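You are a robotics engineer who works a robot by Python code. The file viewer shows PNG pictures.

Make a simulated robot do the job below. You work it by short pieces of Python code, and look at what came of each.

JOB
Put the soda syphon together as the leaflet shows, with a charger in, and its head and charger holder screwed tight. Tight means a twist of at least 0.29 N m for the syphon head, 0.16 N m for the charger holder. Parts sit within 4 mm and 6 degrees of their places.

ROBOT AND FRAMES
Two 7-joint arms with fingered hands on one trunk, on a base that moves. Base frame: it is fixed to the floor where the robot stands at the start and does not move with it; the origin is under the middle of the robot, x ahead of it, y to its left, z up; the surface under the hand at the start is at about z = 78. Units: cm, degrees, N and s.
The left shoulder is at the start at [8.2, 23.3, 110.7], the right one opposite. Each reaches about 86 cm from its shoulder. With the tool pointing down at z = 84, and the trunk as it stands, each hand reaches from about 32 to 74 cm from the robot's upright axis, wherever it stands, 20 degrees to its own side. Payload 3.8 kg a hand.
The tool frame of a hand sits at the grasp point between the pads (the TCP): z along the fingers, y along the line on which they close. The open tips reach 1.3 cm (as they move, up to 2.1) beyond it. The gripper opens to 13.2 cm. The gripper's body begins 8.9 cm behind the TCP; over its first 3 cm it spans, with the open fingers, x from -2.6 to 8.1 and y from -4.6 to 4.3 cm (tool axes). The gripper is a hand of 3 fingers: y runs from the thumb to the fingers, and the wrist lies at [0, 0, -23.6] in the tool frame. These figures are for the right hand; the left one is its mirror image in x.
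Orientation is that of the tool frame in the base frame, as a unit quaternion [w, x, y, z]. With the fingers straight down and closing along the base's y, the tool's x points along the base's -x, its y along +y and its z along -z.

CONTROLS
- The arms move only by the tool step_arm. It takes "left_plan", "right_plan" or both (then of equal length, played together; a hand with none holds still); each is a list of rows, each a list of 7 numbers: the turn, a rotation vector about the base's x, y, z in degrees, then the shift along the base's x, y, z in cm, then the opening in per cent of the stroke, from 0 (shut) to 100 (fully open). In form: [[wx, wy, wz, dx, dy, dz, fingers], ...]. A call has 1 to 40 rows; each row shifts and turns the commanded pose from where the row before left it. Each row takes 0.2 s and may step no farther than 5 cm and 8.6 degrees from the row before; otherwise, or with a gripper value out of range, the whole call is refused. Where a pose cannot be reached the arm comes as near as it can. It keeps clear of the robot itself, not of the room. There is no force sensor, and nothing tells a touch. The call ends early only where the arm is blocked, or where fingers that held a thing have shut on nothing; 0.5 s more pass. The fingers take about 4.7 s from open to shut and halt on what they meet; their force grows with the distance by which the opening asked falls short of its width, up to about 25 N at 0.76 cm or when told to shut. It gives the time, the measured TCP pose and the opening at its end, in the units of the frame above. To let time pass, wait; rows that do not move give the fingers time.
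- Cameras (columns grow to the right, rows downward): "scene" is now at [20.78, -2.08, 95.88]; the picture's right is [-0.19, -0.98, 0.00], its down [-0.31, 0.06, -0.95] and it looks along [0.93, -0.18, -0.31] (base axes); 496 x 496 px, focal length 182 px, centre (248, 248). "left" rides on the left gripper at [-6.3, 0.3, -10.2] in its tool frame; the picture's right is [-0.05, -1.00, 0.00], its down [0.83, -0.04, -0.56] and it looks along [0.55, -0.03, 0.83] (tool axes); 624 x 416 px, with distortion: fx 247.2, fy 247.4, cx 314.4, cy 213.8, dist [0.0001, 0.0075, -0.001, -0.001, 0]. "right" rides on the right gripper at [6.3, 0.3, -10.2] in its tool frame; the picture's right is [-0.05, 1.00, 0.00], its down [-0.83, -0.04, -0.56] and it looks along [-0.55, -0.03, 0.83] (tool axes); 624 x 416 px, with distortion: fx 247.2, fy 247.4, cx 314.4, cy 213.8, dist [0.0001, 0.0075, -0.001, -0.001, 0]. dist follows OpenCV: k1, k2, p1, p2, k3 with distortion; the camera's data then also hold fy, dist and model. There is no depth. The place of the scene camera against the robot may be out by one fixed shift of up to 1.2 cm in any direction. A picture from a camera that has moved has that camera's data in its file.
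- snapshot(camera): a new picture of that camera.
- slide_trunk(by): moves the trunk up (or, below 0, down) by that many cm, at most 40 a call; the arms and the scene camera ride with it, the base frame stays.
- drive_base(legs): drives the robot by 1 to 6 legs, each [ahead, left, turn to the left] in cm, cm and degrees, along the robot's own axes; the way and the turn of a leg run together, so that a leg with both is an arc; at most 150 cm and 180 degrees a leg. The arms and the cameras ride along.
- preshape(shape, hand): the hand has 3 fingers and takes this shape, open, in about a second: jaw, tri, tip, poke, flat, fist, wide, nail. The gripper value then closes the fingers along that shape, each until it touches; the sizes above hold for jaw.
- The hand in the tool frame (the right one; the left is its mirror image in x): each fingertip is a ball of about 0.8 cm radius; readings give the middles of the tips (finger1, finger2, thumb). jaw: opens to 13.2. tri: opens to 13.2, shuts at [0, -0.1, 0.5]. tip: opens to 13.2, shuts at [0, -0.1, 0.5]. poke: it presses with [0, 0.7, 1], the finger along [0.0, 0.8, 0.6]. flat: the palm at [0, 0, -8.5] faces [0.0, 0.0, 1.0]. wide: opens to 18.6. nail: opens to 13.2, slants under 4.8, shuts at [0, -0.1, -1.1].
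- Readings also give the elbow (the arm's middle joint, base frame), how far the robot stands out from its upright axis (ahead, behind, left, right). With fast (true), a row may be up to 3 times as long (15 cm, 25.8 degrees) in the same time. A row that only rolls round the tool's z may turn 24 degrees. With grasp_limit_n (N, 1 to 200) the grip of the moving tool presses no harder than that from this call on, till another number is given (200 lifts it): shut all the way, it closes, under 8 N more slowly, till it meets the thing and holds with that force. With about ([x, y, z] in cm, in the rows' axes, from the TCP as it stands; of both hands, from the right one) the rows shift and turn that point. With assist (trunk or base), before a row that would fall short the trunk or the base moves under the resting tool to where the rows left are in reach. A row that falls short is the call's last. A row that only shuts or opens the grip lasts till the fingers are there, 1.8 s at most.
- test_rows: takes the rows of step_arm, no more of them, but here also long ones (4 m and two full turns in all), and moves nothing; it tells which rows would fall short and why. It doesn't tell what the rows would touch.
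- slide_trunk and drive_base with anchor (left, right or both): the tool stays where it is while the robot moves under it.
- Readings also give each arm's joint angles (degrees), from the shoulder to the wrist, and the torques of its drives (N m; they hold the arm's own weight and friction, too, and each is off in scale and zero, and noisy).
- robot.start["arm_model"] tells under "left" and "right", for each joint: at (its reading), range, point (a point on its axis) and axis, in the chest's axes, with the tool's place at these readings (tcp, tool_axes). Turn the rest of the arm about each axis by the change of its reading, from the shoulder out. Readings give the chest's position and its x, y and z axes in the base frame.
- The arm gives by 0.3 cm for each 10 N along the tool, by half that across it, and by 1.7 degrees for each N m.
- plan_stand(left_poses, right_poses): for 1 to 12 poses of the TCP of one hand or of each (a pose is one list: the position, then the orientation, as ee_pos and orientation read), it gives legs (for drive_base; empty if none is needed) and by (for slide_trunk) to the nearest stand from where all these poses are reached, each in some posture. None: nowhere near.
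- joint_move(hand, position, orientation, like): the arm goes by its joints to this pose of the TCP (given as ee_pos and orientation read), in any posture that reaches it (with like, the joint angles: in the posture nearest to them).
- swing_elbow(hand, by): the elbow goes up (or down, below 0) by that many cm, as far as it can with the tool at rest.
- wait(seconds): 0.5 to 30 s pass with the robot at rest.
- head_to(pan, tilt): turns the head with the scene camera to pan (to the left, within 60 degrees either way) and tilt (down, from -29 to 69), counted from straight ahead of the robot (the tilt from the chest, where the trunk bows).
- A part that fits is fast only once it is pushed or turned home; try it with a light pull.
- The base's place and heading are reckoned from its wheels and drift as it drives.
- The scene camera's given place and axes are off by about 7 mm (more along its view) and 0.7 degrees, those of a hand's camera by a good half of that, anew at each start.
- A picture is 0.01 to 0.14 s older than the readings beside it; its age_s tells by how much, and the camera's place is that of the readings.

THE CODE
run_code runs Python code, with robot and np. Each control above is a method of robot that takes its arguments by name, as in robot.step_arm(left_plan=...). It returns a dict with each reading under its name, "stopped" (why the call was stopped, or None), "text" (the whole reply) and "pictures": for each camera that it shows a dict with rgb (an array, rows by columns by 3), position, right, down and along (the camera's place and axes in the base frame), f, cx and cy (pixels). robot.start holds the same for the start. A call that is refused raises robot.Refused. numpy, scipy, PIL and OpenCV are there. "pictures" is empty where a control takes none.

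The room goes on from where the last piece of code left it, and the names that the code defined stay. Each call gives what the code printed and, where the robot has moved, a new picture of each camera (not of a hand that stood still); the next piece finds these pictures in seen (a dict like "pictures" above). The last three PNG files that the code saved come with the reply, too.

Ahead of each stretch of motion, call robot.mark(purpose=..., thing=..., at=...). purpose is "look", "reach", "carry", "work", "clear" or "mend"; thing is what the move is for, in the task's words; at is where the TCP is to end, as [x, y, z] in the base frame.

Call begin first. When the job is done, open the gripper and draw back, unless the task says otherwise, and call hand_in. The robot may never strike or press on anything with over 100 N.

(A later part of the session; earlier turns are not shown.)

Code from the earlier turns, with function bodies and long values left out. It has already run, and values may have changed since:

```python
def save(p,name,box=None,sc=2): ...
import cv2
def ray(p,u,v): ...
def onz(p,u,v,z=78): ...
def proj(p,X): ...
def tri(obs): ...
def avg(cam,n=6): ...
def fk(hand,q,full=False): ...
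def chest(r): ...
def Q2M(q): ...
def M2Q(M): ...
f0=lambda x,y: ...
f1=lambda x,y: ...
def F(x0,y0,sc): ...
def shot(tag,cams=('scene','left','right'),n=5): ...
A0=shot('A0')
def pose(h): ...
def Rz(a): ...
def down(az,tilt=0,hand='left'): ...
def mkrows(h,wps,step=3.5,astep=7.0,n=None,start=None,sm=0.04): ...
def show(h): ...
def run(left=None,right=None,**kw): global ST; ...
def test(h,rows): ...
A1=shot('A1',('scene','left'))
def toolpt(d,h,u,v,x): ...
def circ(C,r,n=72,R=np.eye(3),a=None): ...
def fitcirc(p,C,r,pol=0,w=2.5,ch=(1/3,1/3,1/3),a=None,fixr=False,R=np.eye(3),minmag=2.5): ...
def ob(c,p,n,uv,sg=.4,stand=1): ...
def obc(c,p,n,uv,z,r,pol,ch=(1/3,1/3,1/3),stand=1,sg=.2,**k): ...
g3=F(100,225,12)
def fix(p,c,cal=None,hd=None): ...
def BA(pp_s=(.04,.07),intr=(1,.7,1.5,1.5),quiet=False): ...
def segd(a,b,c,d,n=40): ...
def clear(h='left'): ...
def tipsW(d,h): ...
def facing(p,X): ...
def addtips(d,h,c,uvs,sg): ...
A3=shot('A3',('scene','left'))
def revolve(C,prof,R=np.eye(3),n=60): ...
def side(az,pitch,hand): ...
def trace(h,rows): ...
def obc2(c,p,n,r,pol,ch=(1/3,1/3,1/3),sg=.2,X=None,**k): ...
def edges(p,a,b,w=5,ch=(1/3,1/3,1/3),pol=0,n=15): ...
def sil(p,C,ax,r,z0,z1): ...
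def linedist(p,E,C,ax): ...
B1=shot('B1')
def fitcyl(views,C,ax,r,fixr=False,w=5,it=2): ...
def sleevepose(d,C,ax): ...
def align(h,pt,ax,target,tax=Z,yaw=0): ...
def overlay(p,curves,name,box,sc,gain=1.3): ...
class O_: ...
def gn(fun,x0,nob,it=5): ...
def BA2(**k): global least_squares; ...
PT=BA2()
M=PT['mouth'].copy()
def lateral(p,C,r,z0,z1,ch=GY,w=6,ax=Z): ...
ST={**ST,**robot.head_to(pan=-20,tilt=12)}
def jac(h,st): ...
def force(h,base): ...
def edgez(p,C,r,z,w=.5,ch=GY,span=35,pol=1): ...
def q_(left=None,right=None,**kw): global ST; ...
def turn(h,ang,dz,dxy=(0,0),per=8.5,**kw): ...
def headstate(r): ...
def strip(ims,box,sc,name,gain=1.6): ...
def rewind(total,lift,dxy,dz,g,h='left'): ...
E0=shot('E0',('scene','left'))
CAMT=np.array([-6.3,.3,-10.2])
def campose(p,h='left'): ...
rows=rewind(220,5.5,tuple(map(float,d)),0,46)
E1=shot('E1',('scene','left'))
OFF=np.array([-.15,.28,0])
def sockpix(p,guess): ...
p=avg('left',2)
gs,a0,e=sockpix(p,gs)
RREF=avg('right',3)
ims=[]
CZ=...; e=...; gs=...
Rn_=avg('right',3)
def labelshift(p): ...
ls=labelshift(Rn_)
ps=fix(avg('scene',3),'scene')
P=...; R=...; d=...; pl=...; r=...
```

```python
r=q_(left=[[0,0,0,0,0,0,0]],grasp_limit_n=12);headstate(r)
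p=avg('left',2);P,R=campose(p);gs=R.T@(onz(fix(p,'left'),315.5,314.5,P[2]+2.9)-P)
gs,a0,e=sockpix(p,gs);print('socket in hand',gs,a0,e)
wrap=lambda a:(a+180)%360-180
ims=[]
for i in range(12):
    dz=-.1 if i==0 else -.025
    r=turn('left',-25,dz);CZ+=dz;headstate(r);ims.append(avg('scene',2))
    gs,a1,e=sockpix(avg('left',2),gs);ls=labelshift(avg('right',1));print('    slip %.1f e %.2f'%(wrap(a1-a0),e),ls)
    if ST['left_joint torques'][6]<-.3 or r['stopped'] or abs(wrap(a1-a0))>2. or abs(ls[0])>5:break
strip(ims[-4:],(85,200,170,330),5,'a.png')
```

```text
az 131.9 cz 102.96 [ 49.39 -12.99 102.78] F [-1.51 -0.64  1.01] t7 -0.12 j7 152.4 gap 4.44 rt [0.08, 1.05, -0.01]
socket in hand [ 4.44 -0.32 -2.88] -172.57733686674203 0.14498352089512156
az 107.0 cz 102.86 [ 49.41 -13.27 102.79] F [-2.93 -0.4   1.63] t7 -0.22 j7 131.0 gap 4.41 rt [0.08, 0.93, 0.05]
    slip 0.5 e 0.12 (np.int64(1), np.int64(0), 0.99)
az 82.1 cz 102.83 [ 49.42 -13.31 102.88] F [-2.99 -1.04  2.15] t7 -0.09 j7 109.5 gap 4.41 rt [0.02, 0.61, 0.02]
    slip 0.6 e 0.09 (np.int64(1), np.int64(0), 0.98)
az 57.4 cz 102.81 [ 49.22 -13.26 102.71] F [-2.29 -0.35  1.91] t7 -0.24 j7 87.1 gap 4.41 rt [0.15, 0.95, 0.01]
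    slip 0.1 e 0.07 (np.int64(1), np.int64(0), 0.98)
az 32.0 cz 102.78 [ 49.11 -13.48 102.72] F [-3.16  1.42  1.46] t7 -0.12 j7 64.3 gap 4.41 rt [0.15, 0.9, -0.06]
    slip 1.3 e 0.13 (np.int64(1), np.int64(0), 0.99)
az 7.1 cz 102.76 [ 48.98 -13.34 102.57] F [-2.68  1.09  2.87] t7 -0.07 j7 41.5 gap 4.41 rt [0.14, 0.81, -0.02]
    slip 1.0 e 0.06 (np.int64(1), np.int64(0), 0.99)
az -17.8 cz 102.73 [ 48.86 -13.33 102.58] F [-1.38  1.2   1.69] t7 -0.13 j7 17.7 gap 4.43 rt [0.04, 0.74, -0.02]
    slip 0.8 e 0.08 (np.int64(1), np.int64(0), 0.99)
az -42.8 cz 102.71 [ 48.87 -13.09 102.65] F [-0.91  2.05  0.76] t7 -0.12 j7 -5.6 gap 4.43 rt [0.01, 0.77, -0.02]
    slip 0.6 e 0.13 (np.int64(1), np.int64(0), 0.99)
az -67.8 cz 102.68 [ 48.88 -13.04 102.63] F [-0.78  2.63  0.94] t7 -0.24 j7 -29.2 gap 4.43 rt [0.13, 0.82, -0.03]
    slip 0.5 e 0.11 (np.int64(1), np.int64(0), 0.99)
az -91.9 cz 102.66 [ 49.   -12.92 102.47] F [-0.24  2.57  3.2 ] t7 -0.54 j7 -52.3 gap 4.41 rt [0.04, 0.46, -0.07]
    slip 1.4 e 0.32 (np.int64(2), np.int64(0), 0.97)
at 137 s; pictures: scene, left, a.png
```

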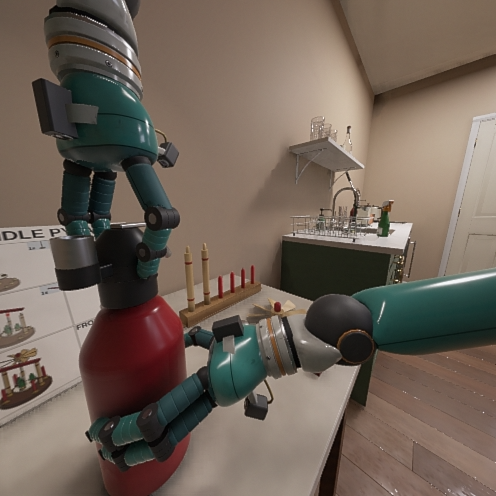

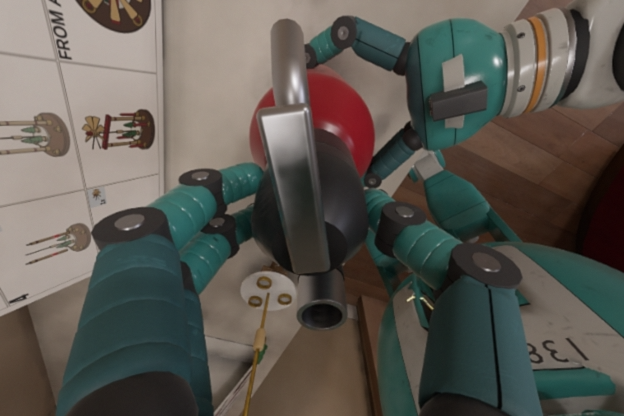

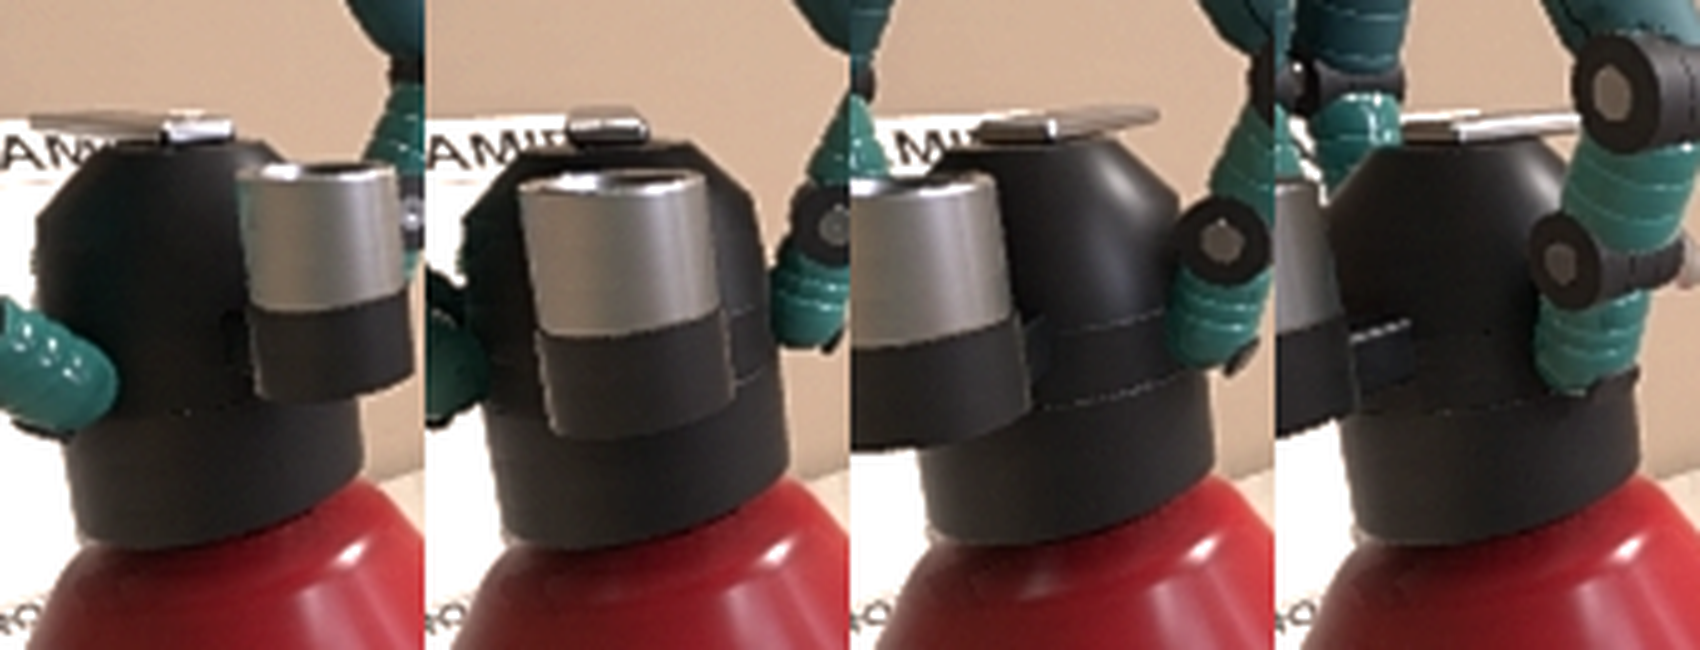

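```python
def sock2():
    p=avg('left',2);g=gs
    for k in range(3):g,a,e=sockpix(p,g)
    return round(wrap(a-a0),1),round(e,2)
print(sock2())
for i in range(3):
    P,R=pose('left')
    r=q_(left=[[0,0,-1.,0,0,0,0]]*3,about=[float(x) for x in R@OFF],grasp_limit_n=18);headstate(r);gs=sockpix(avg('left',2),gs)[0];print(sock2(),labelshift(avg('right',1)),ST['right_joint torques'])
    if ST['left_joint torques'][6]<-.66:break
```

```text
(np.float64(3.1), np.float64(0.12))
az -95.0 cz 102.66 [ 48.96 -12.95 102.48] F [1.35 0.27 0.71] t7 -0.55 j7 -55.7 gap 4.32 rt [0.06, 0.75, -0.2]
(np.float64(2.7), np.float64(0.37)) (np.int64(3), np.int64(0), 0.95) [7.82, 8.3, 4.66, 0.71, 0.06, 0.75, -0.2]
az -97.7 cz 102.66 [ 48.89 -12.97 102.58] F [1.67 0.38 2.1 ] t7 -0.64 j7 -58.0 gap 4.31 rt [0.06, 0.66, -0.16]
(np.float64(4.4), np.float64(0.28)) (np.int64(3), np.int64(-1), 0.96) [7.48, 6.96, 4.75, 0.94, 0.06, 0.66, -0.16]
az -100.6 cz 102.66 [ 48.93 -12.95 102.58] F [ 0.67  0.25 -0.28] t7 -0.72 j7 -61.0 gap 4.31 rt [-0.11, 0.22, -0.15]
(np.float64(7.6), np.float64(0.12)) (np.int64(3), np.int64(0), 0.96) [6.83, 6.54, 4.64, 0.66, -0.11, 0.22, -0.15]
at 139 s; pictures: scene, left
```

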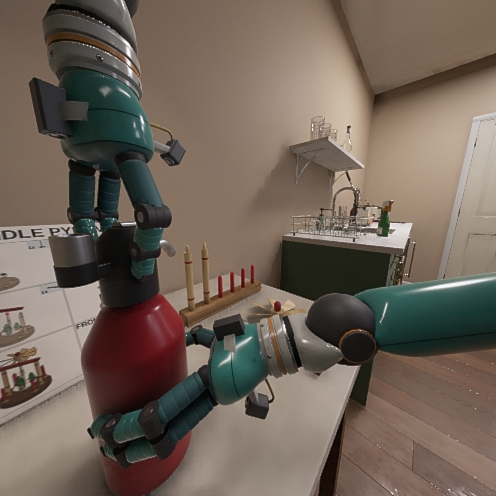

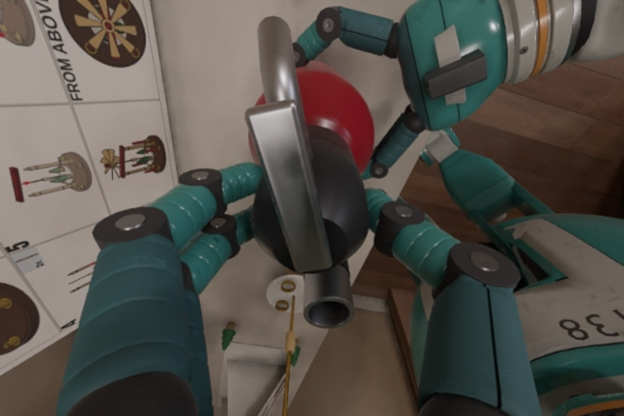

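```python
CH=tri([(fix(A0['scene'],'scene'),*F(50,240,12)(678,940)),(fix(A1['scene'],'scene'),*g3(740,882)),(fix(A3['left'],'left'),301,316)]);print(CH)
hole=PT['seal'][:2]*2-PT['sleeve'][:2];print(hole)
CH=np.array([83.5,27.9,84.9])
robot.mark(purpose="clear",thing="syphon head",at=[49,-13,110])
r=q_(left=[[0,0,0,0,0,0,46]]);headstate(r)
ST={**ST,**robot.head_to(pan=33,tilt=12)}
robot.mark(purpose="reach",thing="charger",at=[83.6,27.8,83.8])
P,R=pose('left');Rc=down(37)
rows=mkrows('left',[(P+[0,0,8],None,46),([56,-4,112],down(-60),40),([74,17,106],down(5),32),(CH+[-1,-1,13],down(33),28),(CH+[0,0,5],Rc,28)],sm=.025,step=3,astep=7)
test('left',rows)
r=run(left=rows);clear()
G0=shot('G0',('scene','left'));ps,pl=fix(G0['scene'],'scene'),fix(G0['left'],'left')
cp_=[(.05,0),(.9,-.9),(.9,-2.72)]
overlay(pl,[revolve(CH,cp_,n=30)],'a.png',(260,100,370,200),10,1.7)
overlay(ps,[revolve(CH,cp_,n=20)],'b.png',(50,270,140,350),12,1.7)
overlay(ps,[],'c.png',(320,190,496,340),7,1.7)
```

```text
(array([83.69, 28.11, 84.9 ]), [array([-0.6,  0.6]), array([-0.5,  0.8]), array([3.1, 3.5])])
[83.54 27.96]
az -101.6 cz 102.66 [ 48.89 -12.99 102.58] F [-0.41 -0.3   0.66] t7 -0.12 j7 -62.0 gap 6.11 rt [0.21, 0.69, -0.09]
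32 rows; every row is in reach
left fingertips at the last pose, as now bent (base frame): [[82.0, 31.9, 89.2], [80.2, 30.3, 89.2], [85.8, 24.9, 89.3]]
left [83.53 27.94 89.8 ] camaz 37.0 z [0.001, -0.002, -1.0] gap 3.71 
  q [102.5, 112.1, -119.3, 105.2, -79.0, 61.4, 4.1] elbow [67.06, 48.95, 127.32] 
  tq [4.15, 1.17, 5.28, -0.92, 0.08, 0.22, -0.13] tips [[-1.16, 2.64, 0.51], [1.11, 2.75, 0.51], [-0.04, -2.8, 0.44]]
stopped: None ['time_s: 148.9', "left joints allow a turn about the tool's z of: [170.0, -160.0]", 'robot x, y, heading: [20.83, 17.67, -50.6]', 'chest position: [20.58, 18.31, 117.42]']
{'leaflet': (np.float64(24.7), np.float64(14.9)), 'rod': (np.float64(24.1), np.float64(29.4)), 'candleleaf': (np.float64(52.4), np.float64(24.9)), 'bottle': (np.float64(46.3), np.float64(54.5))}
at 149 s; pictures: scene, left, a.png, b.png, c.png
```

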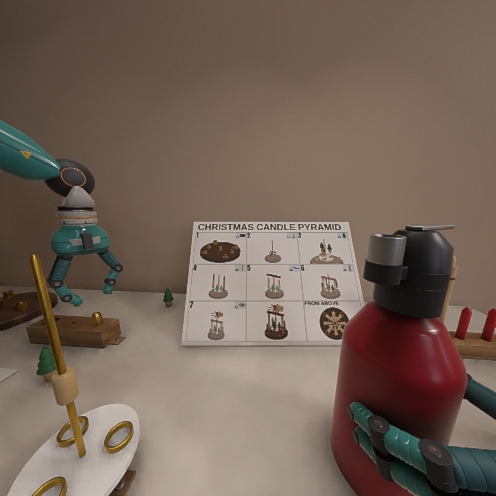

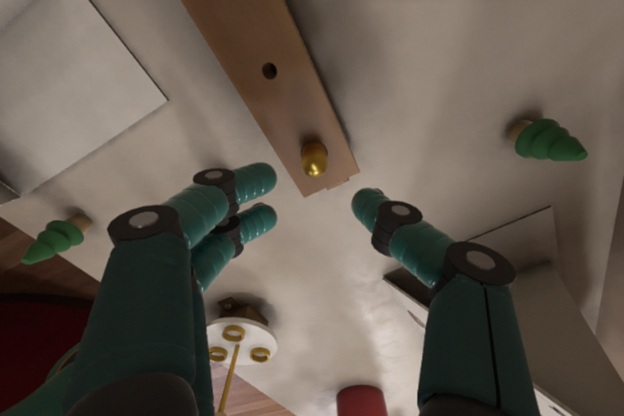

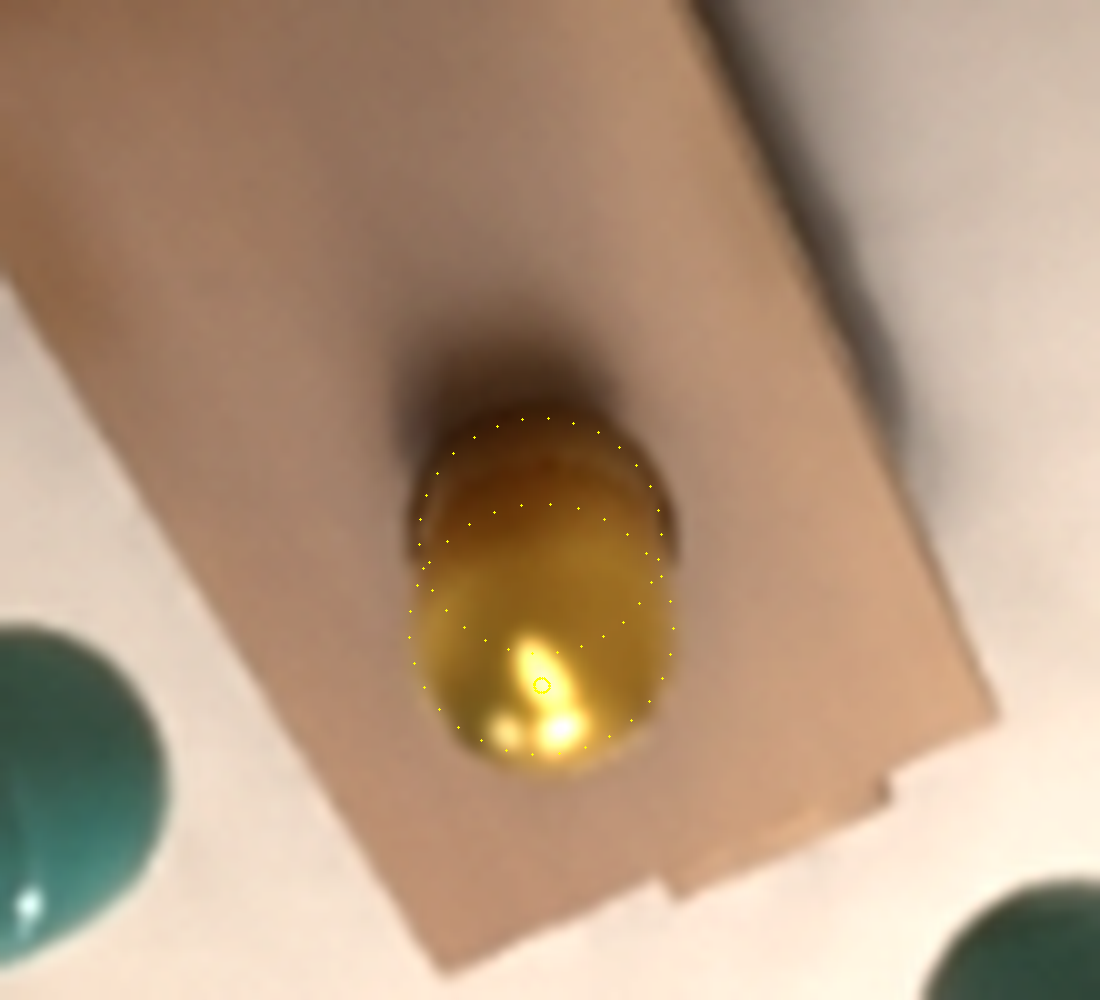

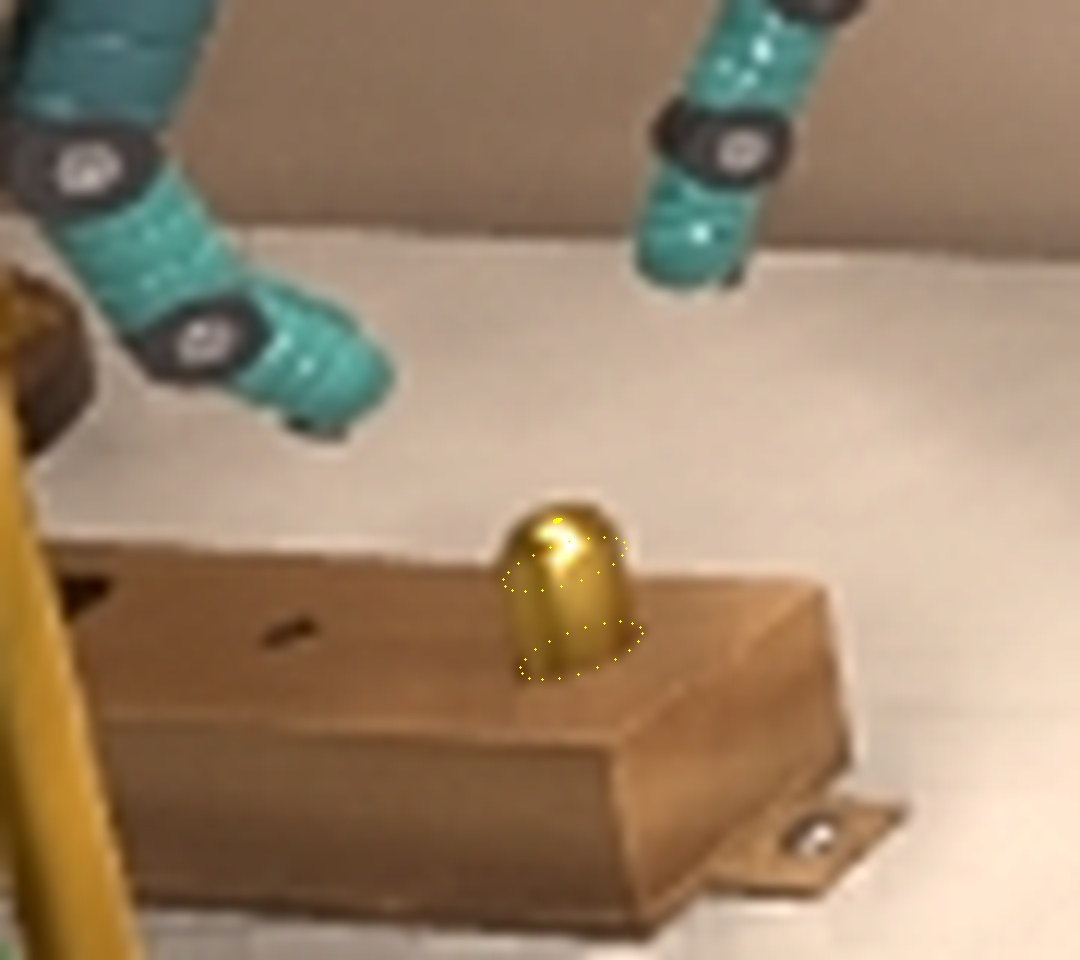

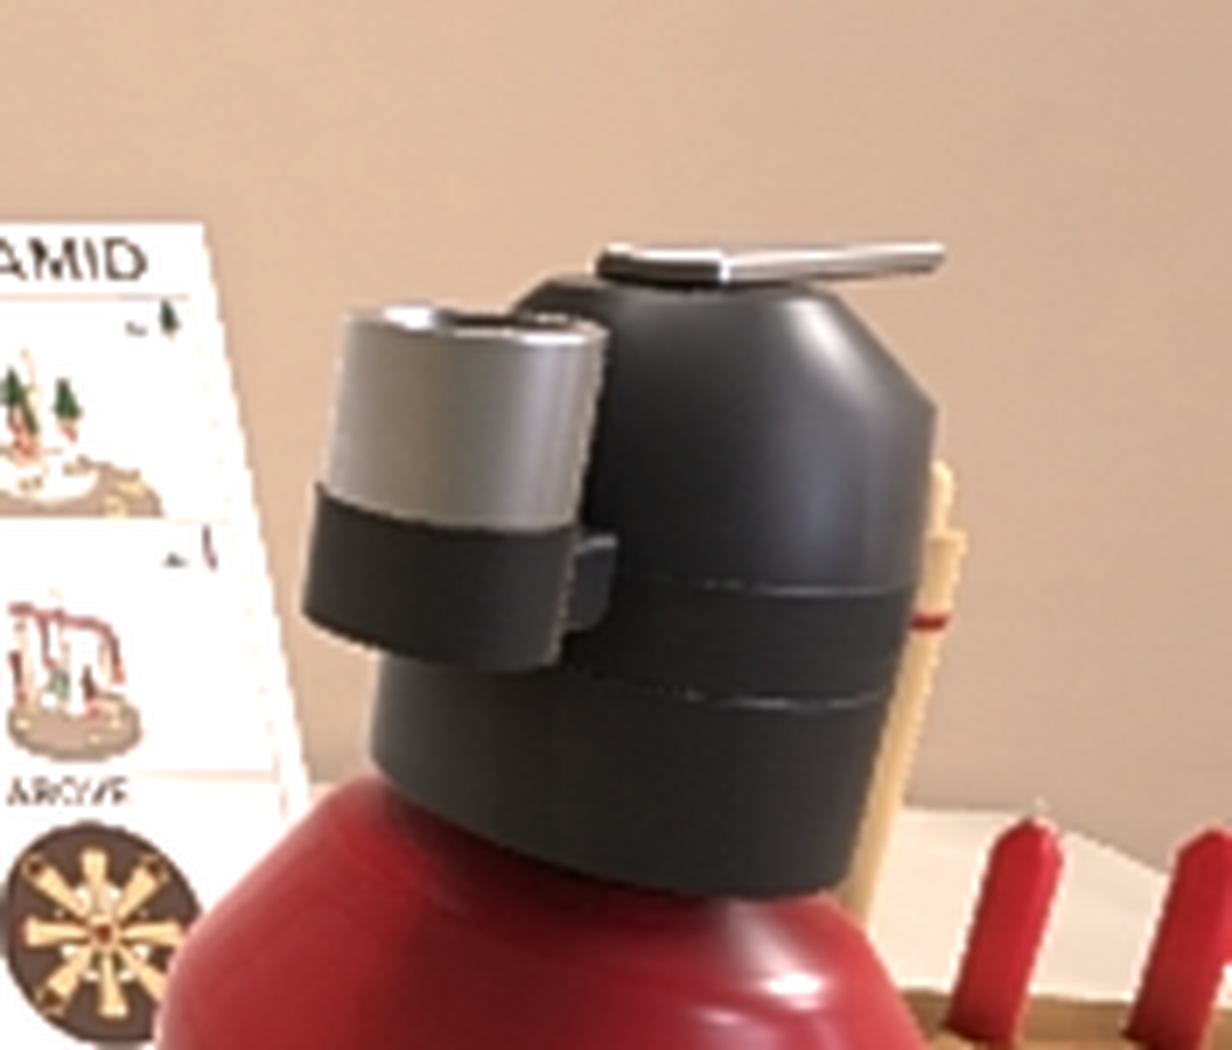

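```python
G=np.array([83.52,27.89,84.02])-Rc@[0,.3,0]
r=run(left=mkrows('left',[(G,Rc,24)],n=6)+[[0,0,0,0,0,0,0]],grasp_limit_n=8);clear()
G1=shot('G1',('scene','left'));ps,pl=fix(G1['scene'],'scene'),fix(G1['left'],'left')
overlay(pl,[revolve(CH,cp_,n=30)],'a.png',(240,130,390,260),7,1.7)
overlay(ps,[],'b.png',(50,270,140,350),10,1.7)
```

```text
left [83.48 27.79 83.99] camaz 36.8 z [-0.002, -0.001, -1.0] gap 0.84 
  q [95.1, 105.4, -122.7, 102.4, -78.5, 49.8, 4.8] elbow [68.64, 45.7, 126.5] 
  tq [4.94, 3.86, 4.37, -1.33, -0.03, 0.15, -0.08] tips [[-1.17, 1.28, 0.53], [1.18, 1.21, 0.5], [0.02, -1.34, 0.51]]
stopped: None ['time_s: 151.9', "left joints allow a turn about the tool's z of: [170.0, -170.0]", 'robot x, y, heading: [20.83, 17.67, -50.6]', 'chest position: [20.58, 18.3, 117.41]']
{'leaflet': (np.float64(22.9), np.float64(12.1)), 'rod': (np.float64(23.7), np.float64(27.9)), 'candleleaf': (np.float64(49.9), np.float64(23.3)), 'bottle': (np.float64(46.3), np.float64(53.6))}
at 152 s; pictures: scene, left, a.png, b.png
```

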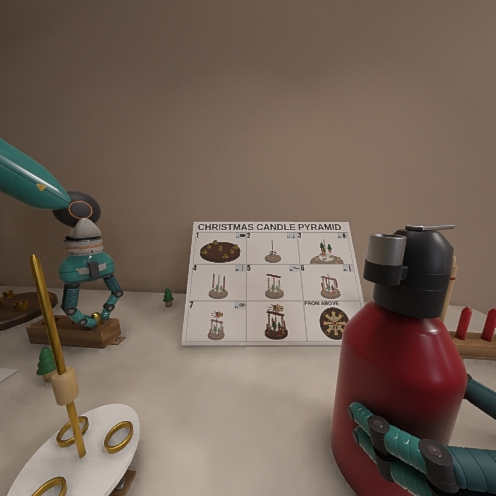

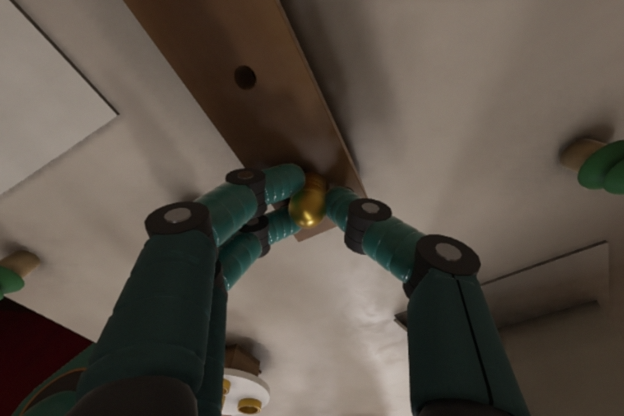

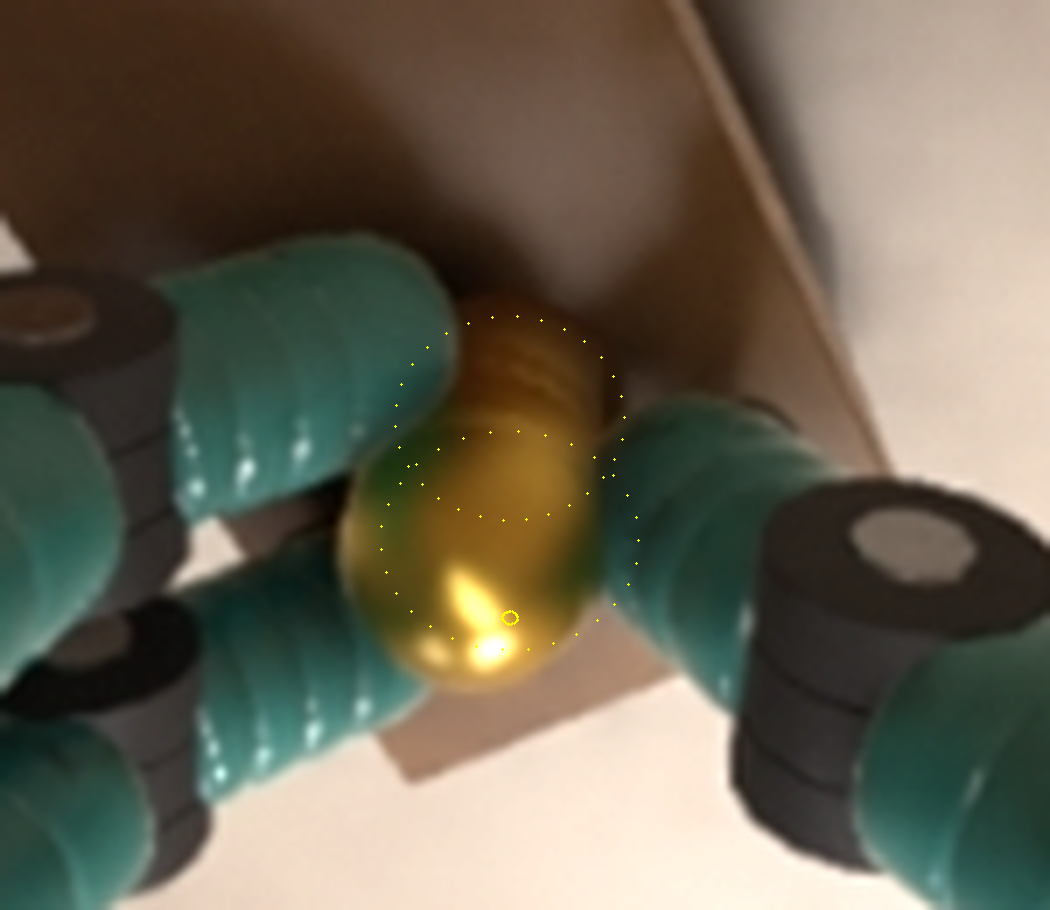

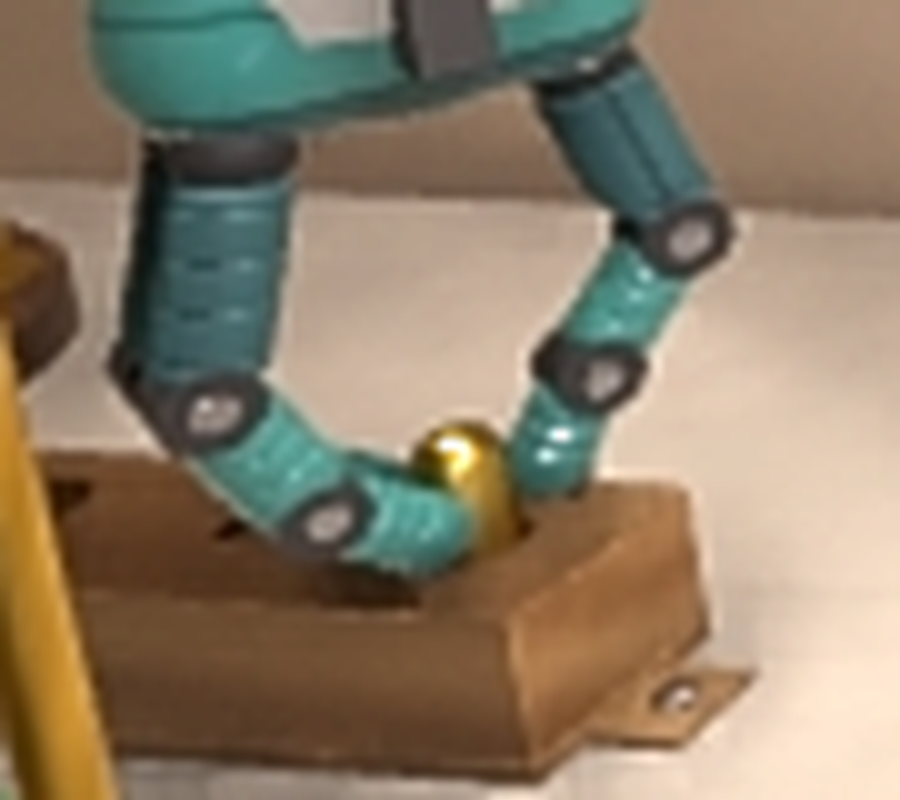

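```python
SK=np.array([48.7,-8.7,105.5])
robot.mark(purpose="carry",thing="charger",at=list(SK+[0,0,3]))
P,R=pose('left')
lift=[[0,0,0,0,0,d,0] for d in(.3,.6,.9,1.1,1.3)]
P2_=P+[0,0,4.2];Tg=SK+[0,0,7.3]-Rc@[0,.1,0]
rows=lift+mkrows('left',[(P+[0,0,11],None,0),([72,14,108],None,0),([55,-3,115],None,0),(Tg+[0,0,1.5],Rc,0),(Tg,Rc,0)],start=(P2_,R),step=3,sm=.04)
r=run(left=rows);clear()
G2=shot('G2',('scene','left'));ps,pl=fix(G2['scene'],'scene'),fix(G2['left'],'left')
overlay(pl,[circ(SK,.97,40)],'a.png',(240,90,390,250),7,1.6)
overlay(ps,[circ(SK,1.22,40)],'b.png',(330,90,470,290),7,1.6)
```

```text
left [ 48.76  -8.91 112.72] camaz 36.8 z [0.0, 0.0, -1.0] gap 0.81 
  q [130.4, 51.4, -90.0, 104.2, -56.6, 83.8, 73.2] elbow [64.38, 16.89, 138.21] 
  tq [10.9, 4.24, 5.41, -2.44, -0.09, 0.03, -0.06] tips [[-1.17, 1.28, 0.53], [1.18, 1.21, 0.5], [0.02, -1.34, 0.51]]
stopped: None ['time_s: 158.5', "left joints allow a turn about the tool's z of: [250.0, -140.0]", 'robot x, y, heading: [20.83, 17.67, -50.6]', 'chest position: [20.58, 18.3, 117.41]']
{'leaflet': (np.float64(36.1), np.float64(41.9)), 'rod': (np.float64(24.0), np.float64(34.7)), 'candleleaf': (np.float64(43.4), np.float64(43.4)), 'bottle': (np.float64(44.5), np.float64(33.2))}
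at 159 s; pictures: scene, left, a.png, b.png
```

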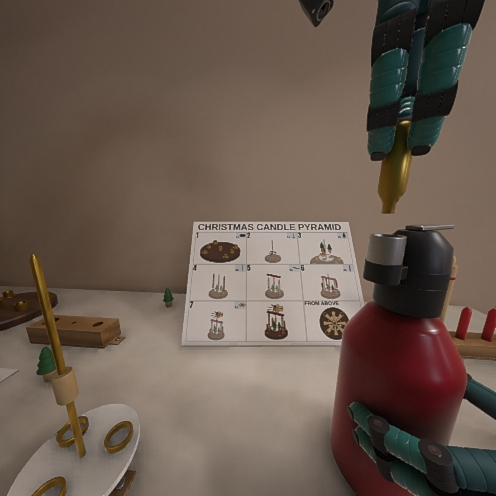

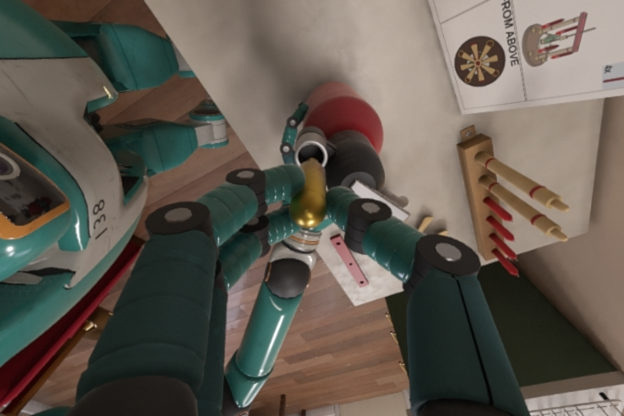

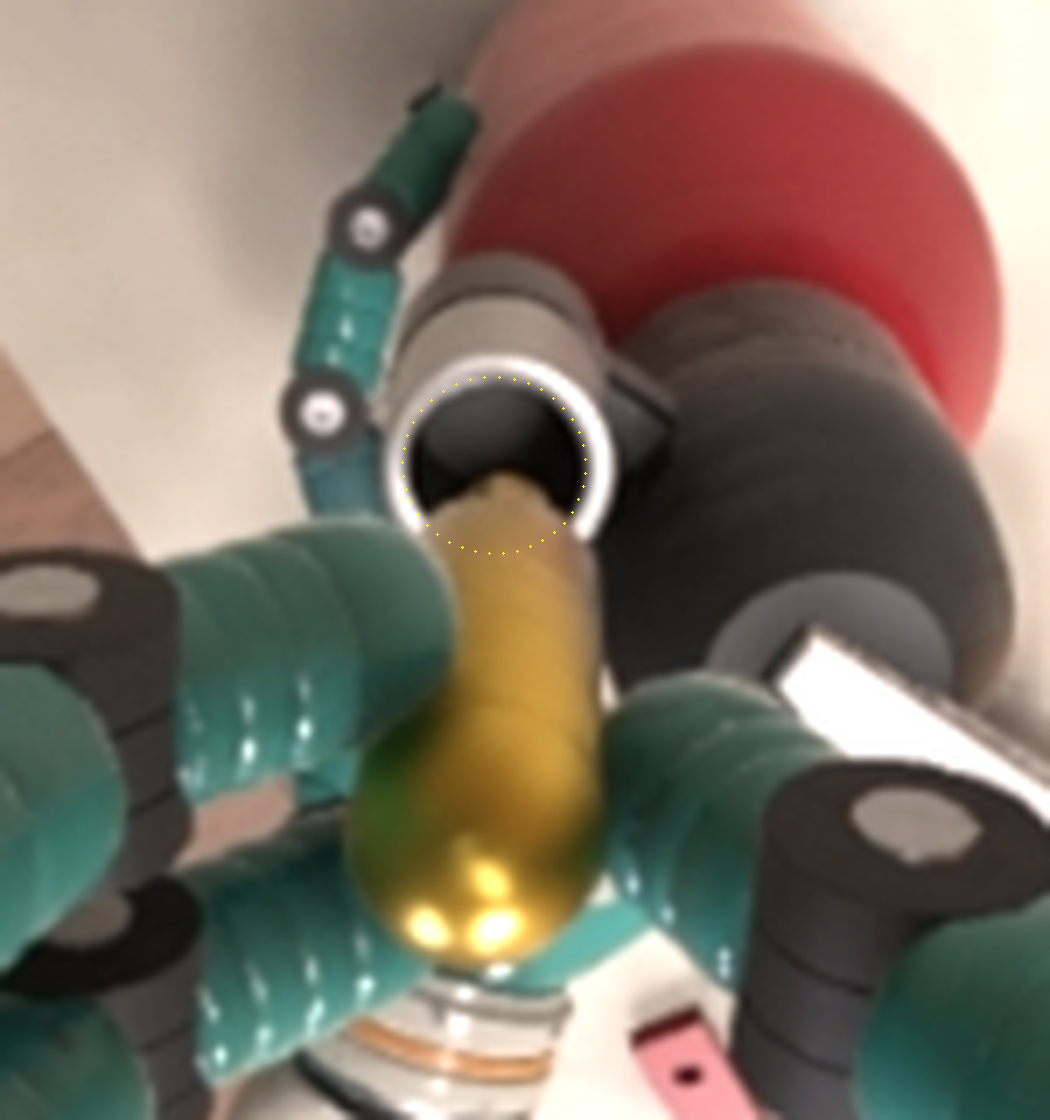

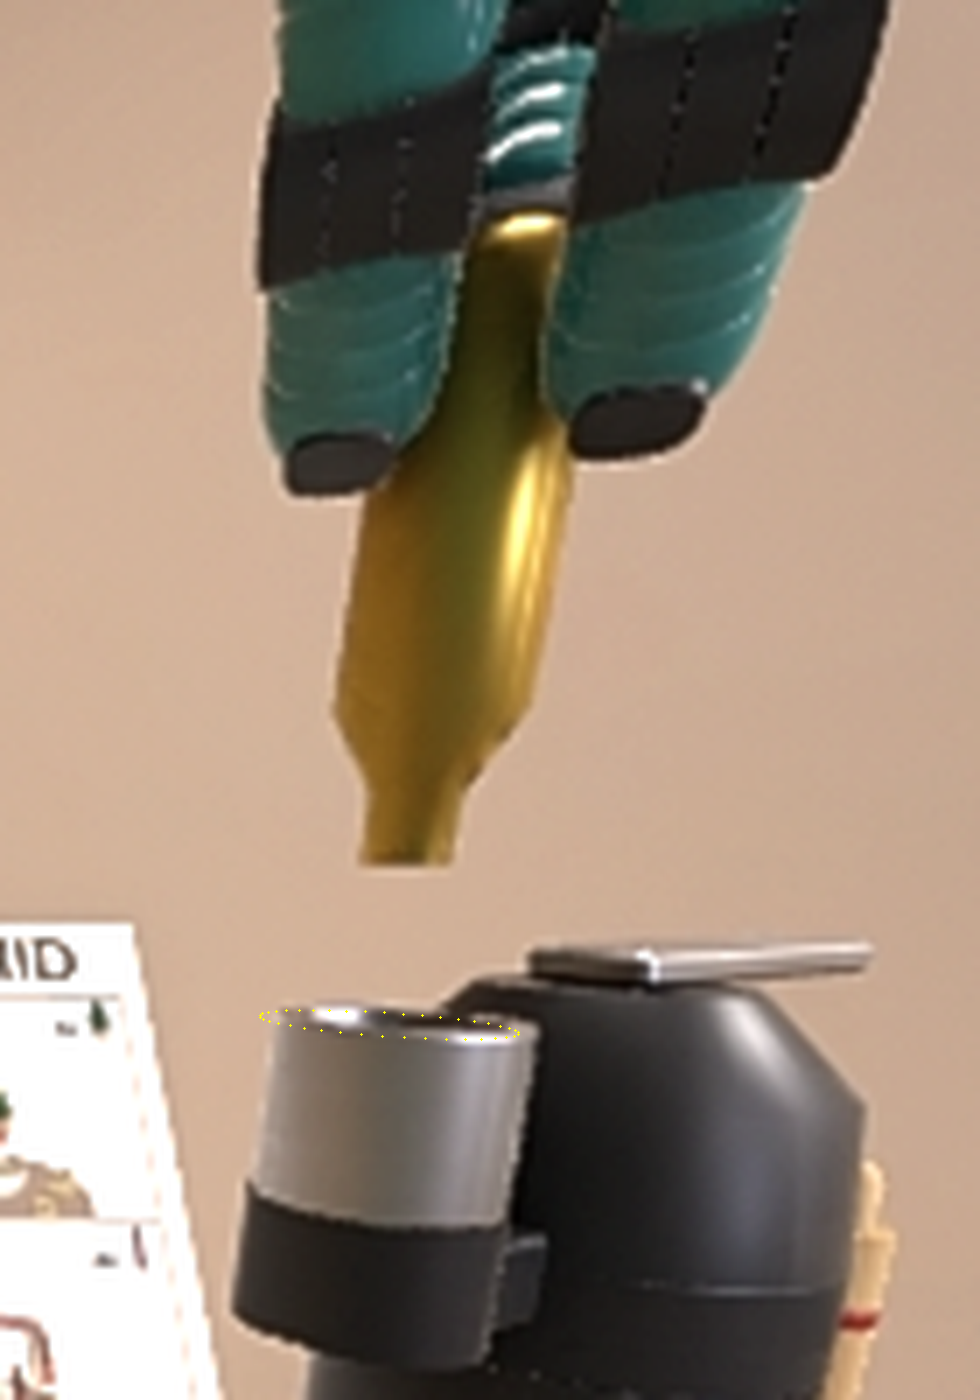

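```python
ks=F(330,90,7);kl=F(240,90,7)
c=fitcirc(pl,SK,.97,1,a=np.arange(-70,140,5));print(c)
SK=tri([(pl,*proj(pl,c[0])),(ps,*ks(409,1025))]);print(SK);SK=SK[0]
tip=tri([(pl,*kl(502,510)),(ps,*ks(406,862))]);print(tip);tip=tip[0]
x,s_=lateral(ps,[*tip[:2],109.2],.9,0,1.7,ch=(0,0,1),w=4)
lateral(ps,[*SK[:2],103.8],1.22,0,1.4,w=3)
# dome centre: on the hand camera's ray, in the plane the scene camera gives
n=np.cross(tip-ps['position'],np.r_[tip[:2],110.05]+s_*x[0]-ps['position']);d=ray(pl,*kl(477,835));dome=pl['position']+d*((tip-pl['position'])@n)/(d@n);print(dome)
ax=(dome-tip)/np.linalg.norm(dome-tip);print(np.degrees(ax[:2]),np.linalg.norm(dome-tip))
```

```text
(array([ 48.72,  -8.74, 105.5 ]), np.float64(0.9689848711293011), np.float64(0.1279543767913199), np.int64(42))
(array([ 48.62,  -8.82, 105.46]), [array([-0. ,  1.5]), array([-1.7,  0.4])])
(array([ 48.85,  -8.68, 107.31]), [array([-0.1,  1.8]), array([-1.8,  0.6])])
  lat 0.109 (z=110.0) lean 0.61 r 0.887 res 0.005 dir [-0.81 -0.59]
  lat 0.059 (z=104.5) lean -0.05 r 1.199 res 0.007 dir [-0.82 -0.58]
[ 48.59  -8.69 112.62]
[-2.77 -0.05] 5.318419756784687
at 159 s; pictures: none, as the robot has not moved
```

```python
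ax=np.r_[np.radians([-1.43,.94]),1]
Pn,Rn=align('left',tip,ax,SK+[0,0,.3])
rows=mkrows('left',[(Pn,Rn,0)],n=3)+[[0,0,0,0,0,-d,0] for d in(.5,.5,.5,.35)]
r=q_(left=rows);CZ=Pn[2]-1.85;TB=np.array(ST['left_joint torques']);show('left')
ims=[avg('scene',2)];iml=[avg('left',2)]
for i in range(5):
    r=q_(left=[[0,0,0,0,0,-.25,0]]);CZ-=.25;f=force('left',TB);ims.append(avg('scene',2));iml.append(avg('left',2))
    print('depth %.2f'%(1.55+.25*(i+1)),round(CZ,2),ST['left_ee_pos'],f,ST['left_joint torques'])
    if f[2]>2.8 or r['stopped']:break
strip([ims[0],ims[-1]],(340,140,470,290),6,'a.png');strip([iml[0],iml[-1]],(250,120,380,250),6,'b.png')
```

```text
left [ 48.9   -9.02 109.38] camaz 36.7 z [-0.023, 0.018, -1.0] gap 0.81 
  q [127.5, 50.4, -92.3, 105.6, -58.1, 79.9, 73.4] elbow [64.84, 15.81, 136.92] 
  tq [12.13, 5.15, 4.56, -2.29, -0.09, 0.09, -0.13] tips [[-1.17, 1.28, 0.53], [1.18, 1.21, 0.5], [0.02, -1.34, 0.51]]
depth 1.80 109.06 [48.85, -9.17, 109.11] [ 0.48  0.15 -0.18] [11.48, 4.0, 5.4, -2.57, -0.04, 0.05, -0.12]
depth 2.05 108.81 [48.84, -9.01, 108.94] [ 0.4  -0.02 -1.23] [11.96, 4.48, 5.42, -2.8, -0.01, 0.08, -0.08]
depth 2.30 108.56 [48.77, -9.12, 108.75] [ 0.82 -0.28  3.4 ] [10.13, 4.17, 4.4, -1.48, 0.06, 0.05, -0.11]
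at 162 s; pictures: scene, left, a.png, b.png
```

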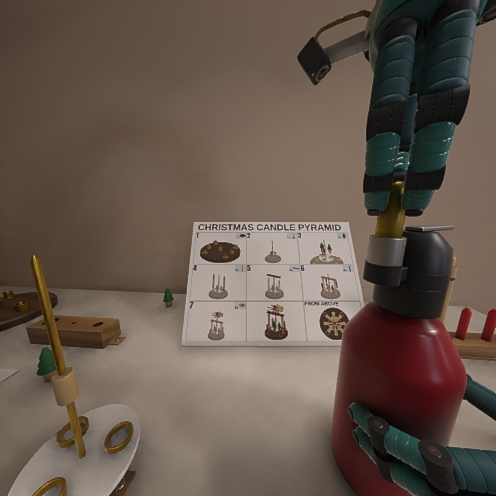

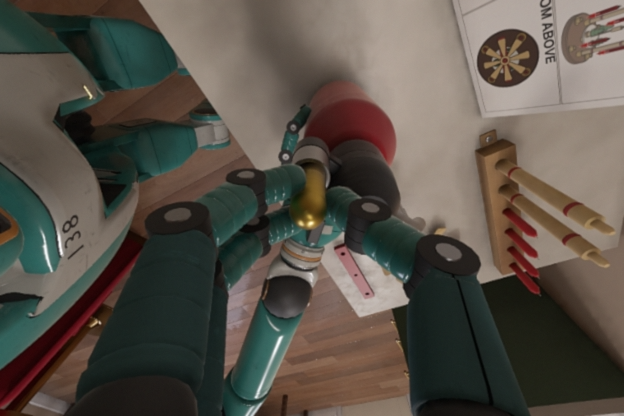

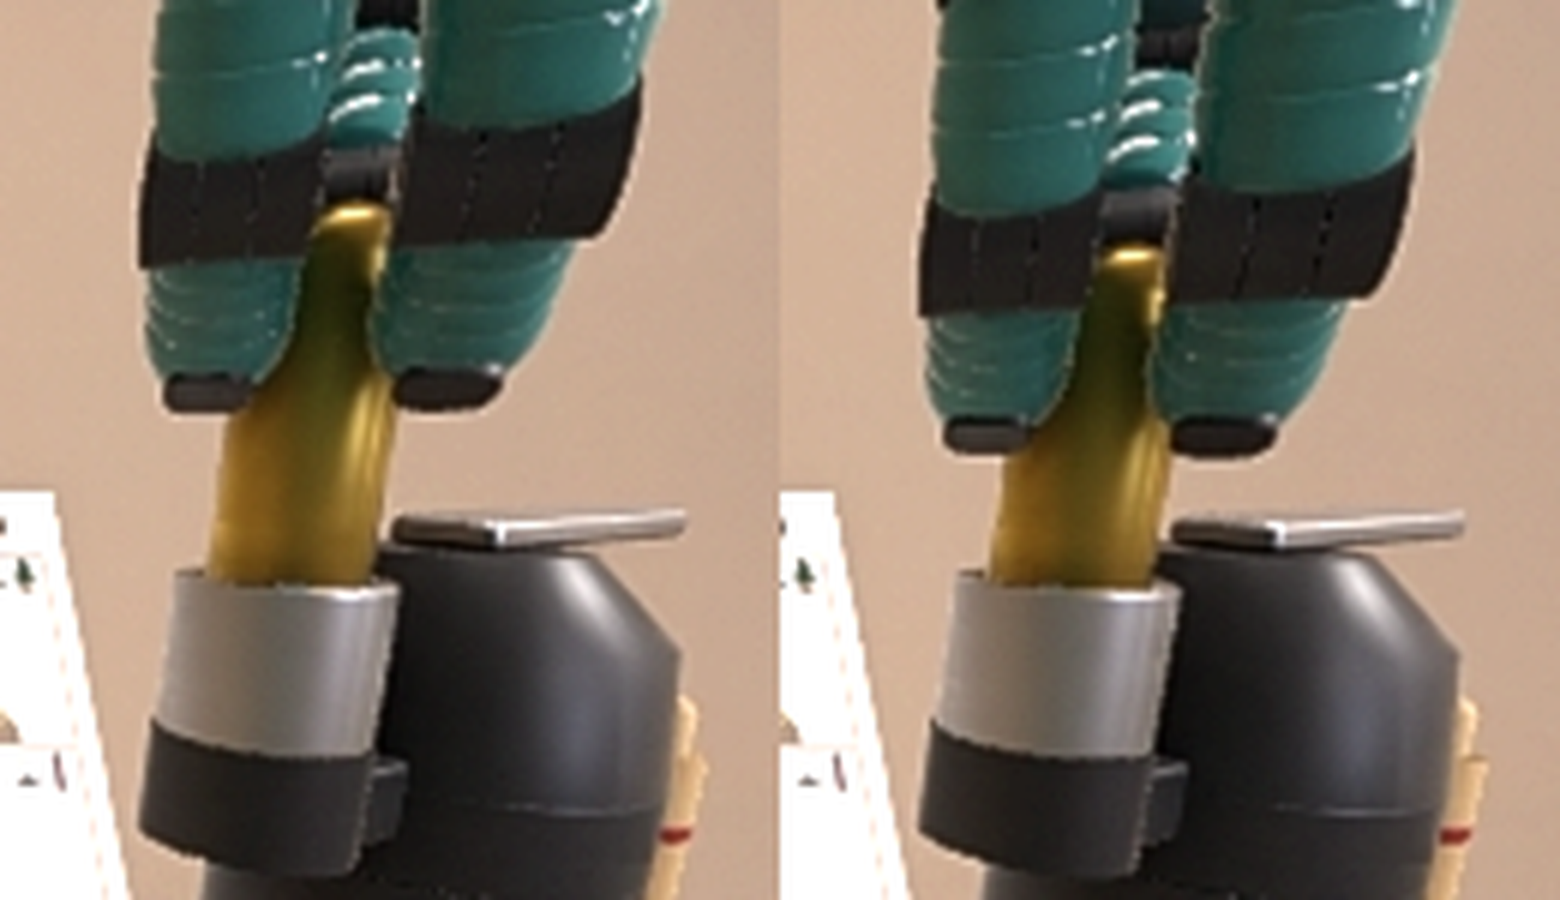

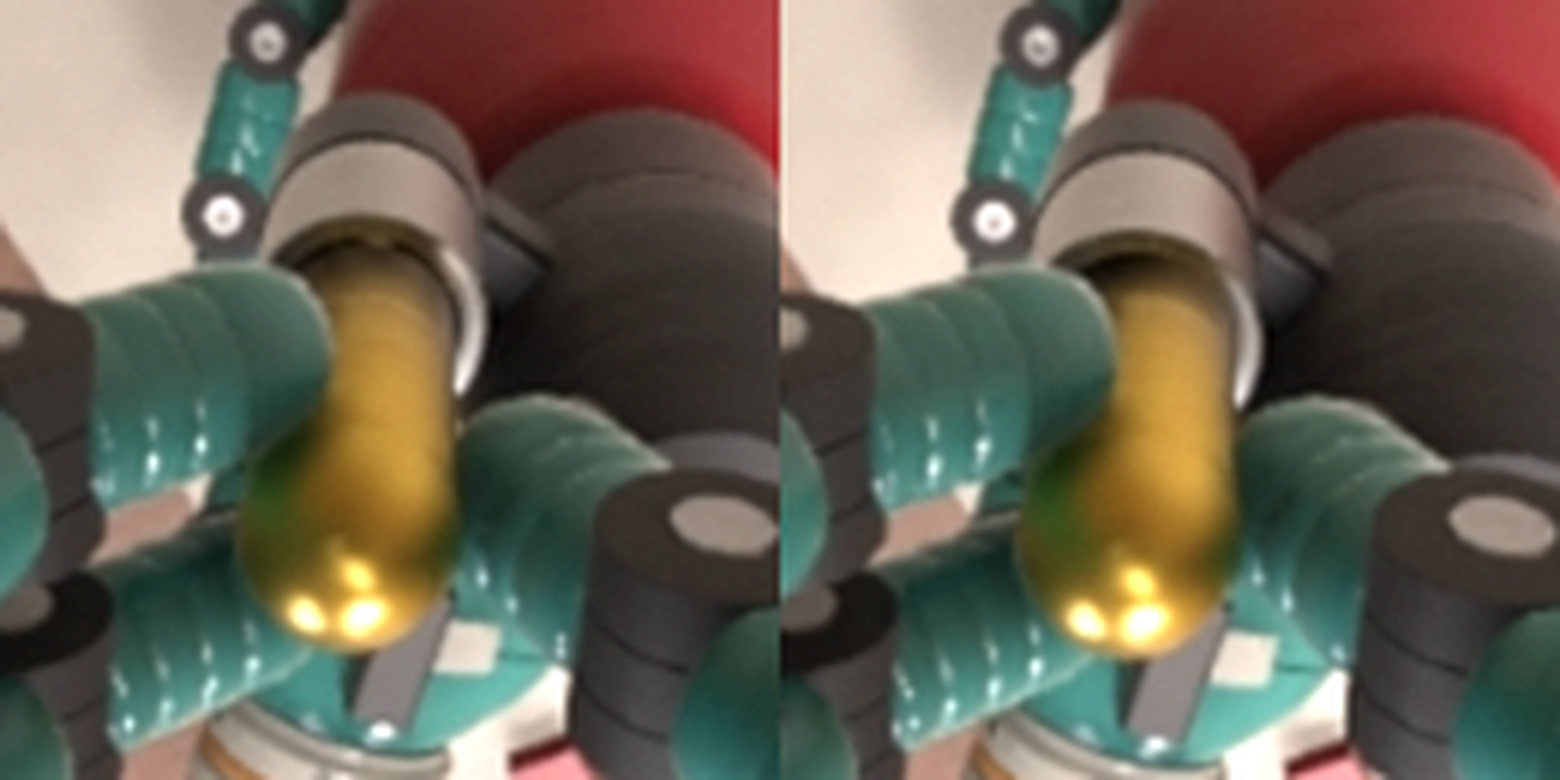

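```python
p=fix(E0['left'],'left');P=E0['left']['position']-Q2M(E0['st']['left_orientation'])@CAMT
c=fitcirc(p,onz(p,*F(210,50,5)(238,392),P[2]+2.8),.97,1,w=4);print(c)
q=dict(p);q['rgb']=(255*np.clip(p['rgb']/70.,0,1)**.8).astype(np.uint8)
overlay(q,[circ(c[0],c[1],40),circ(c[0]-[0,0,2.15],c[1],20),circ(c[0]-[0,0,2.85],c[1],20)],'a.png',(210,80,310,175),10,1)
```

```text
(array([ 45.19, -10.88, 106.33]), np.float64(1.0080114153138306), np.float64(0.2311206630905565), np.int64(71))
at 162 s; pictures: a.png
```

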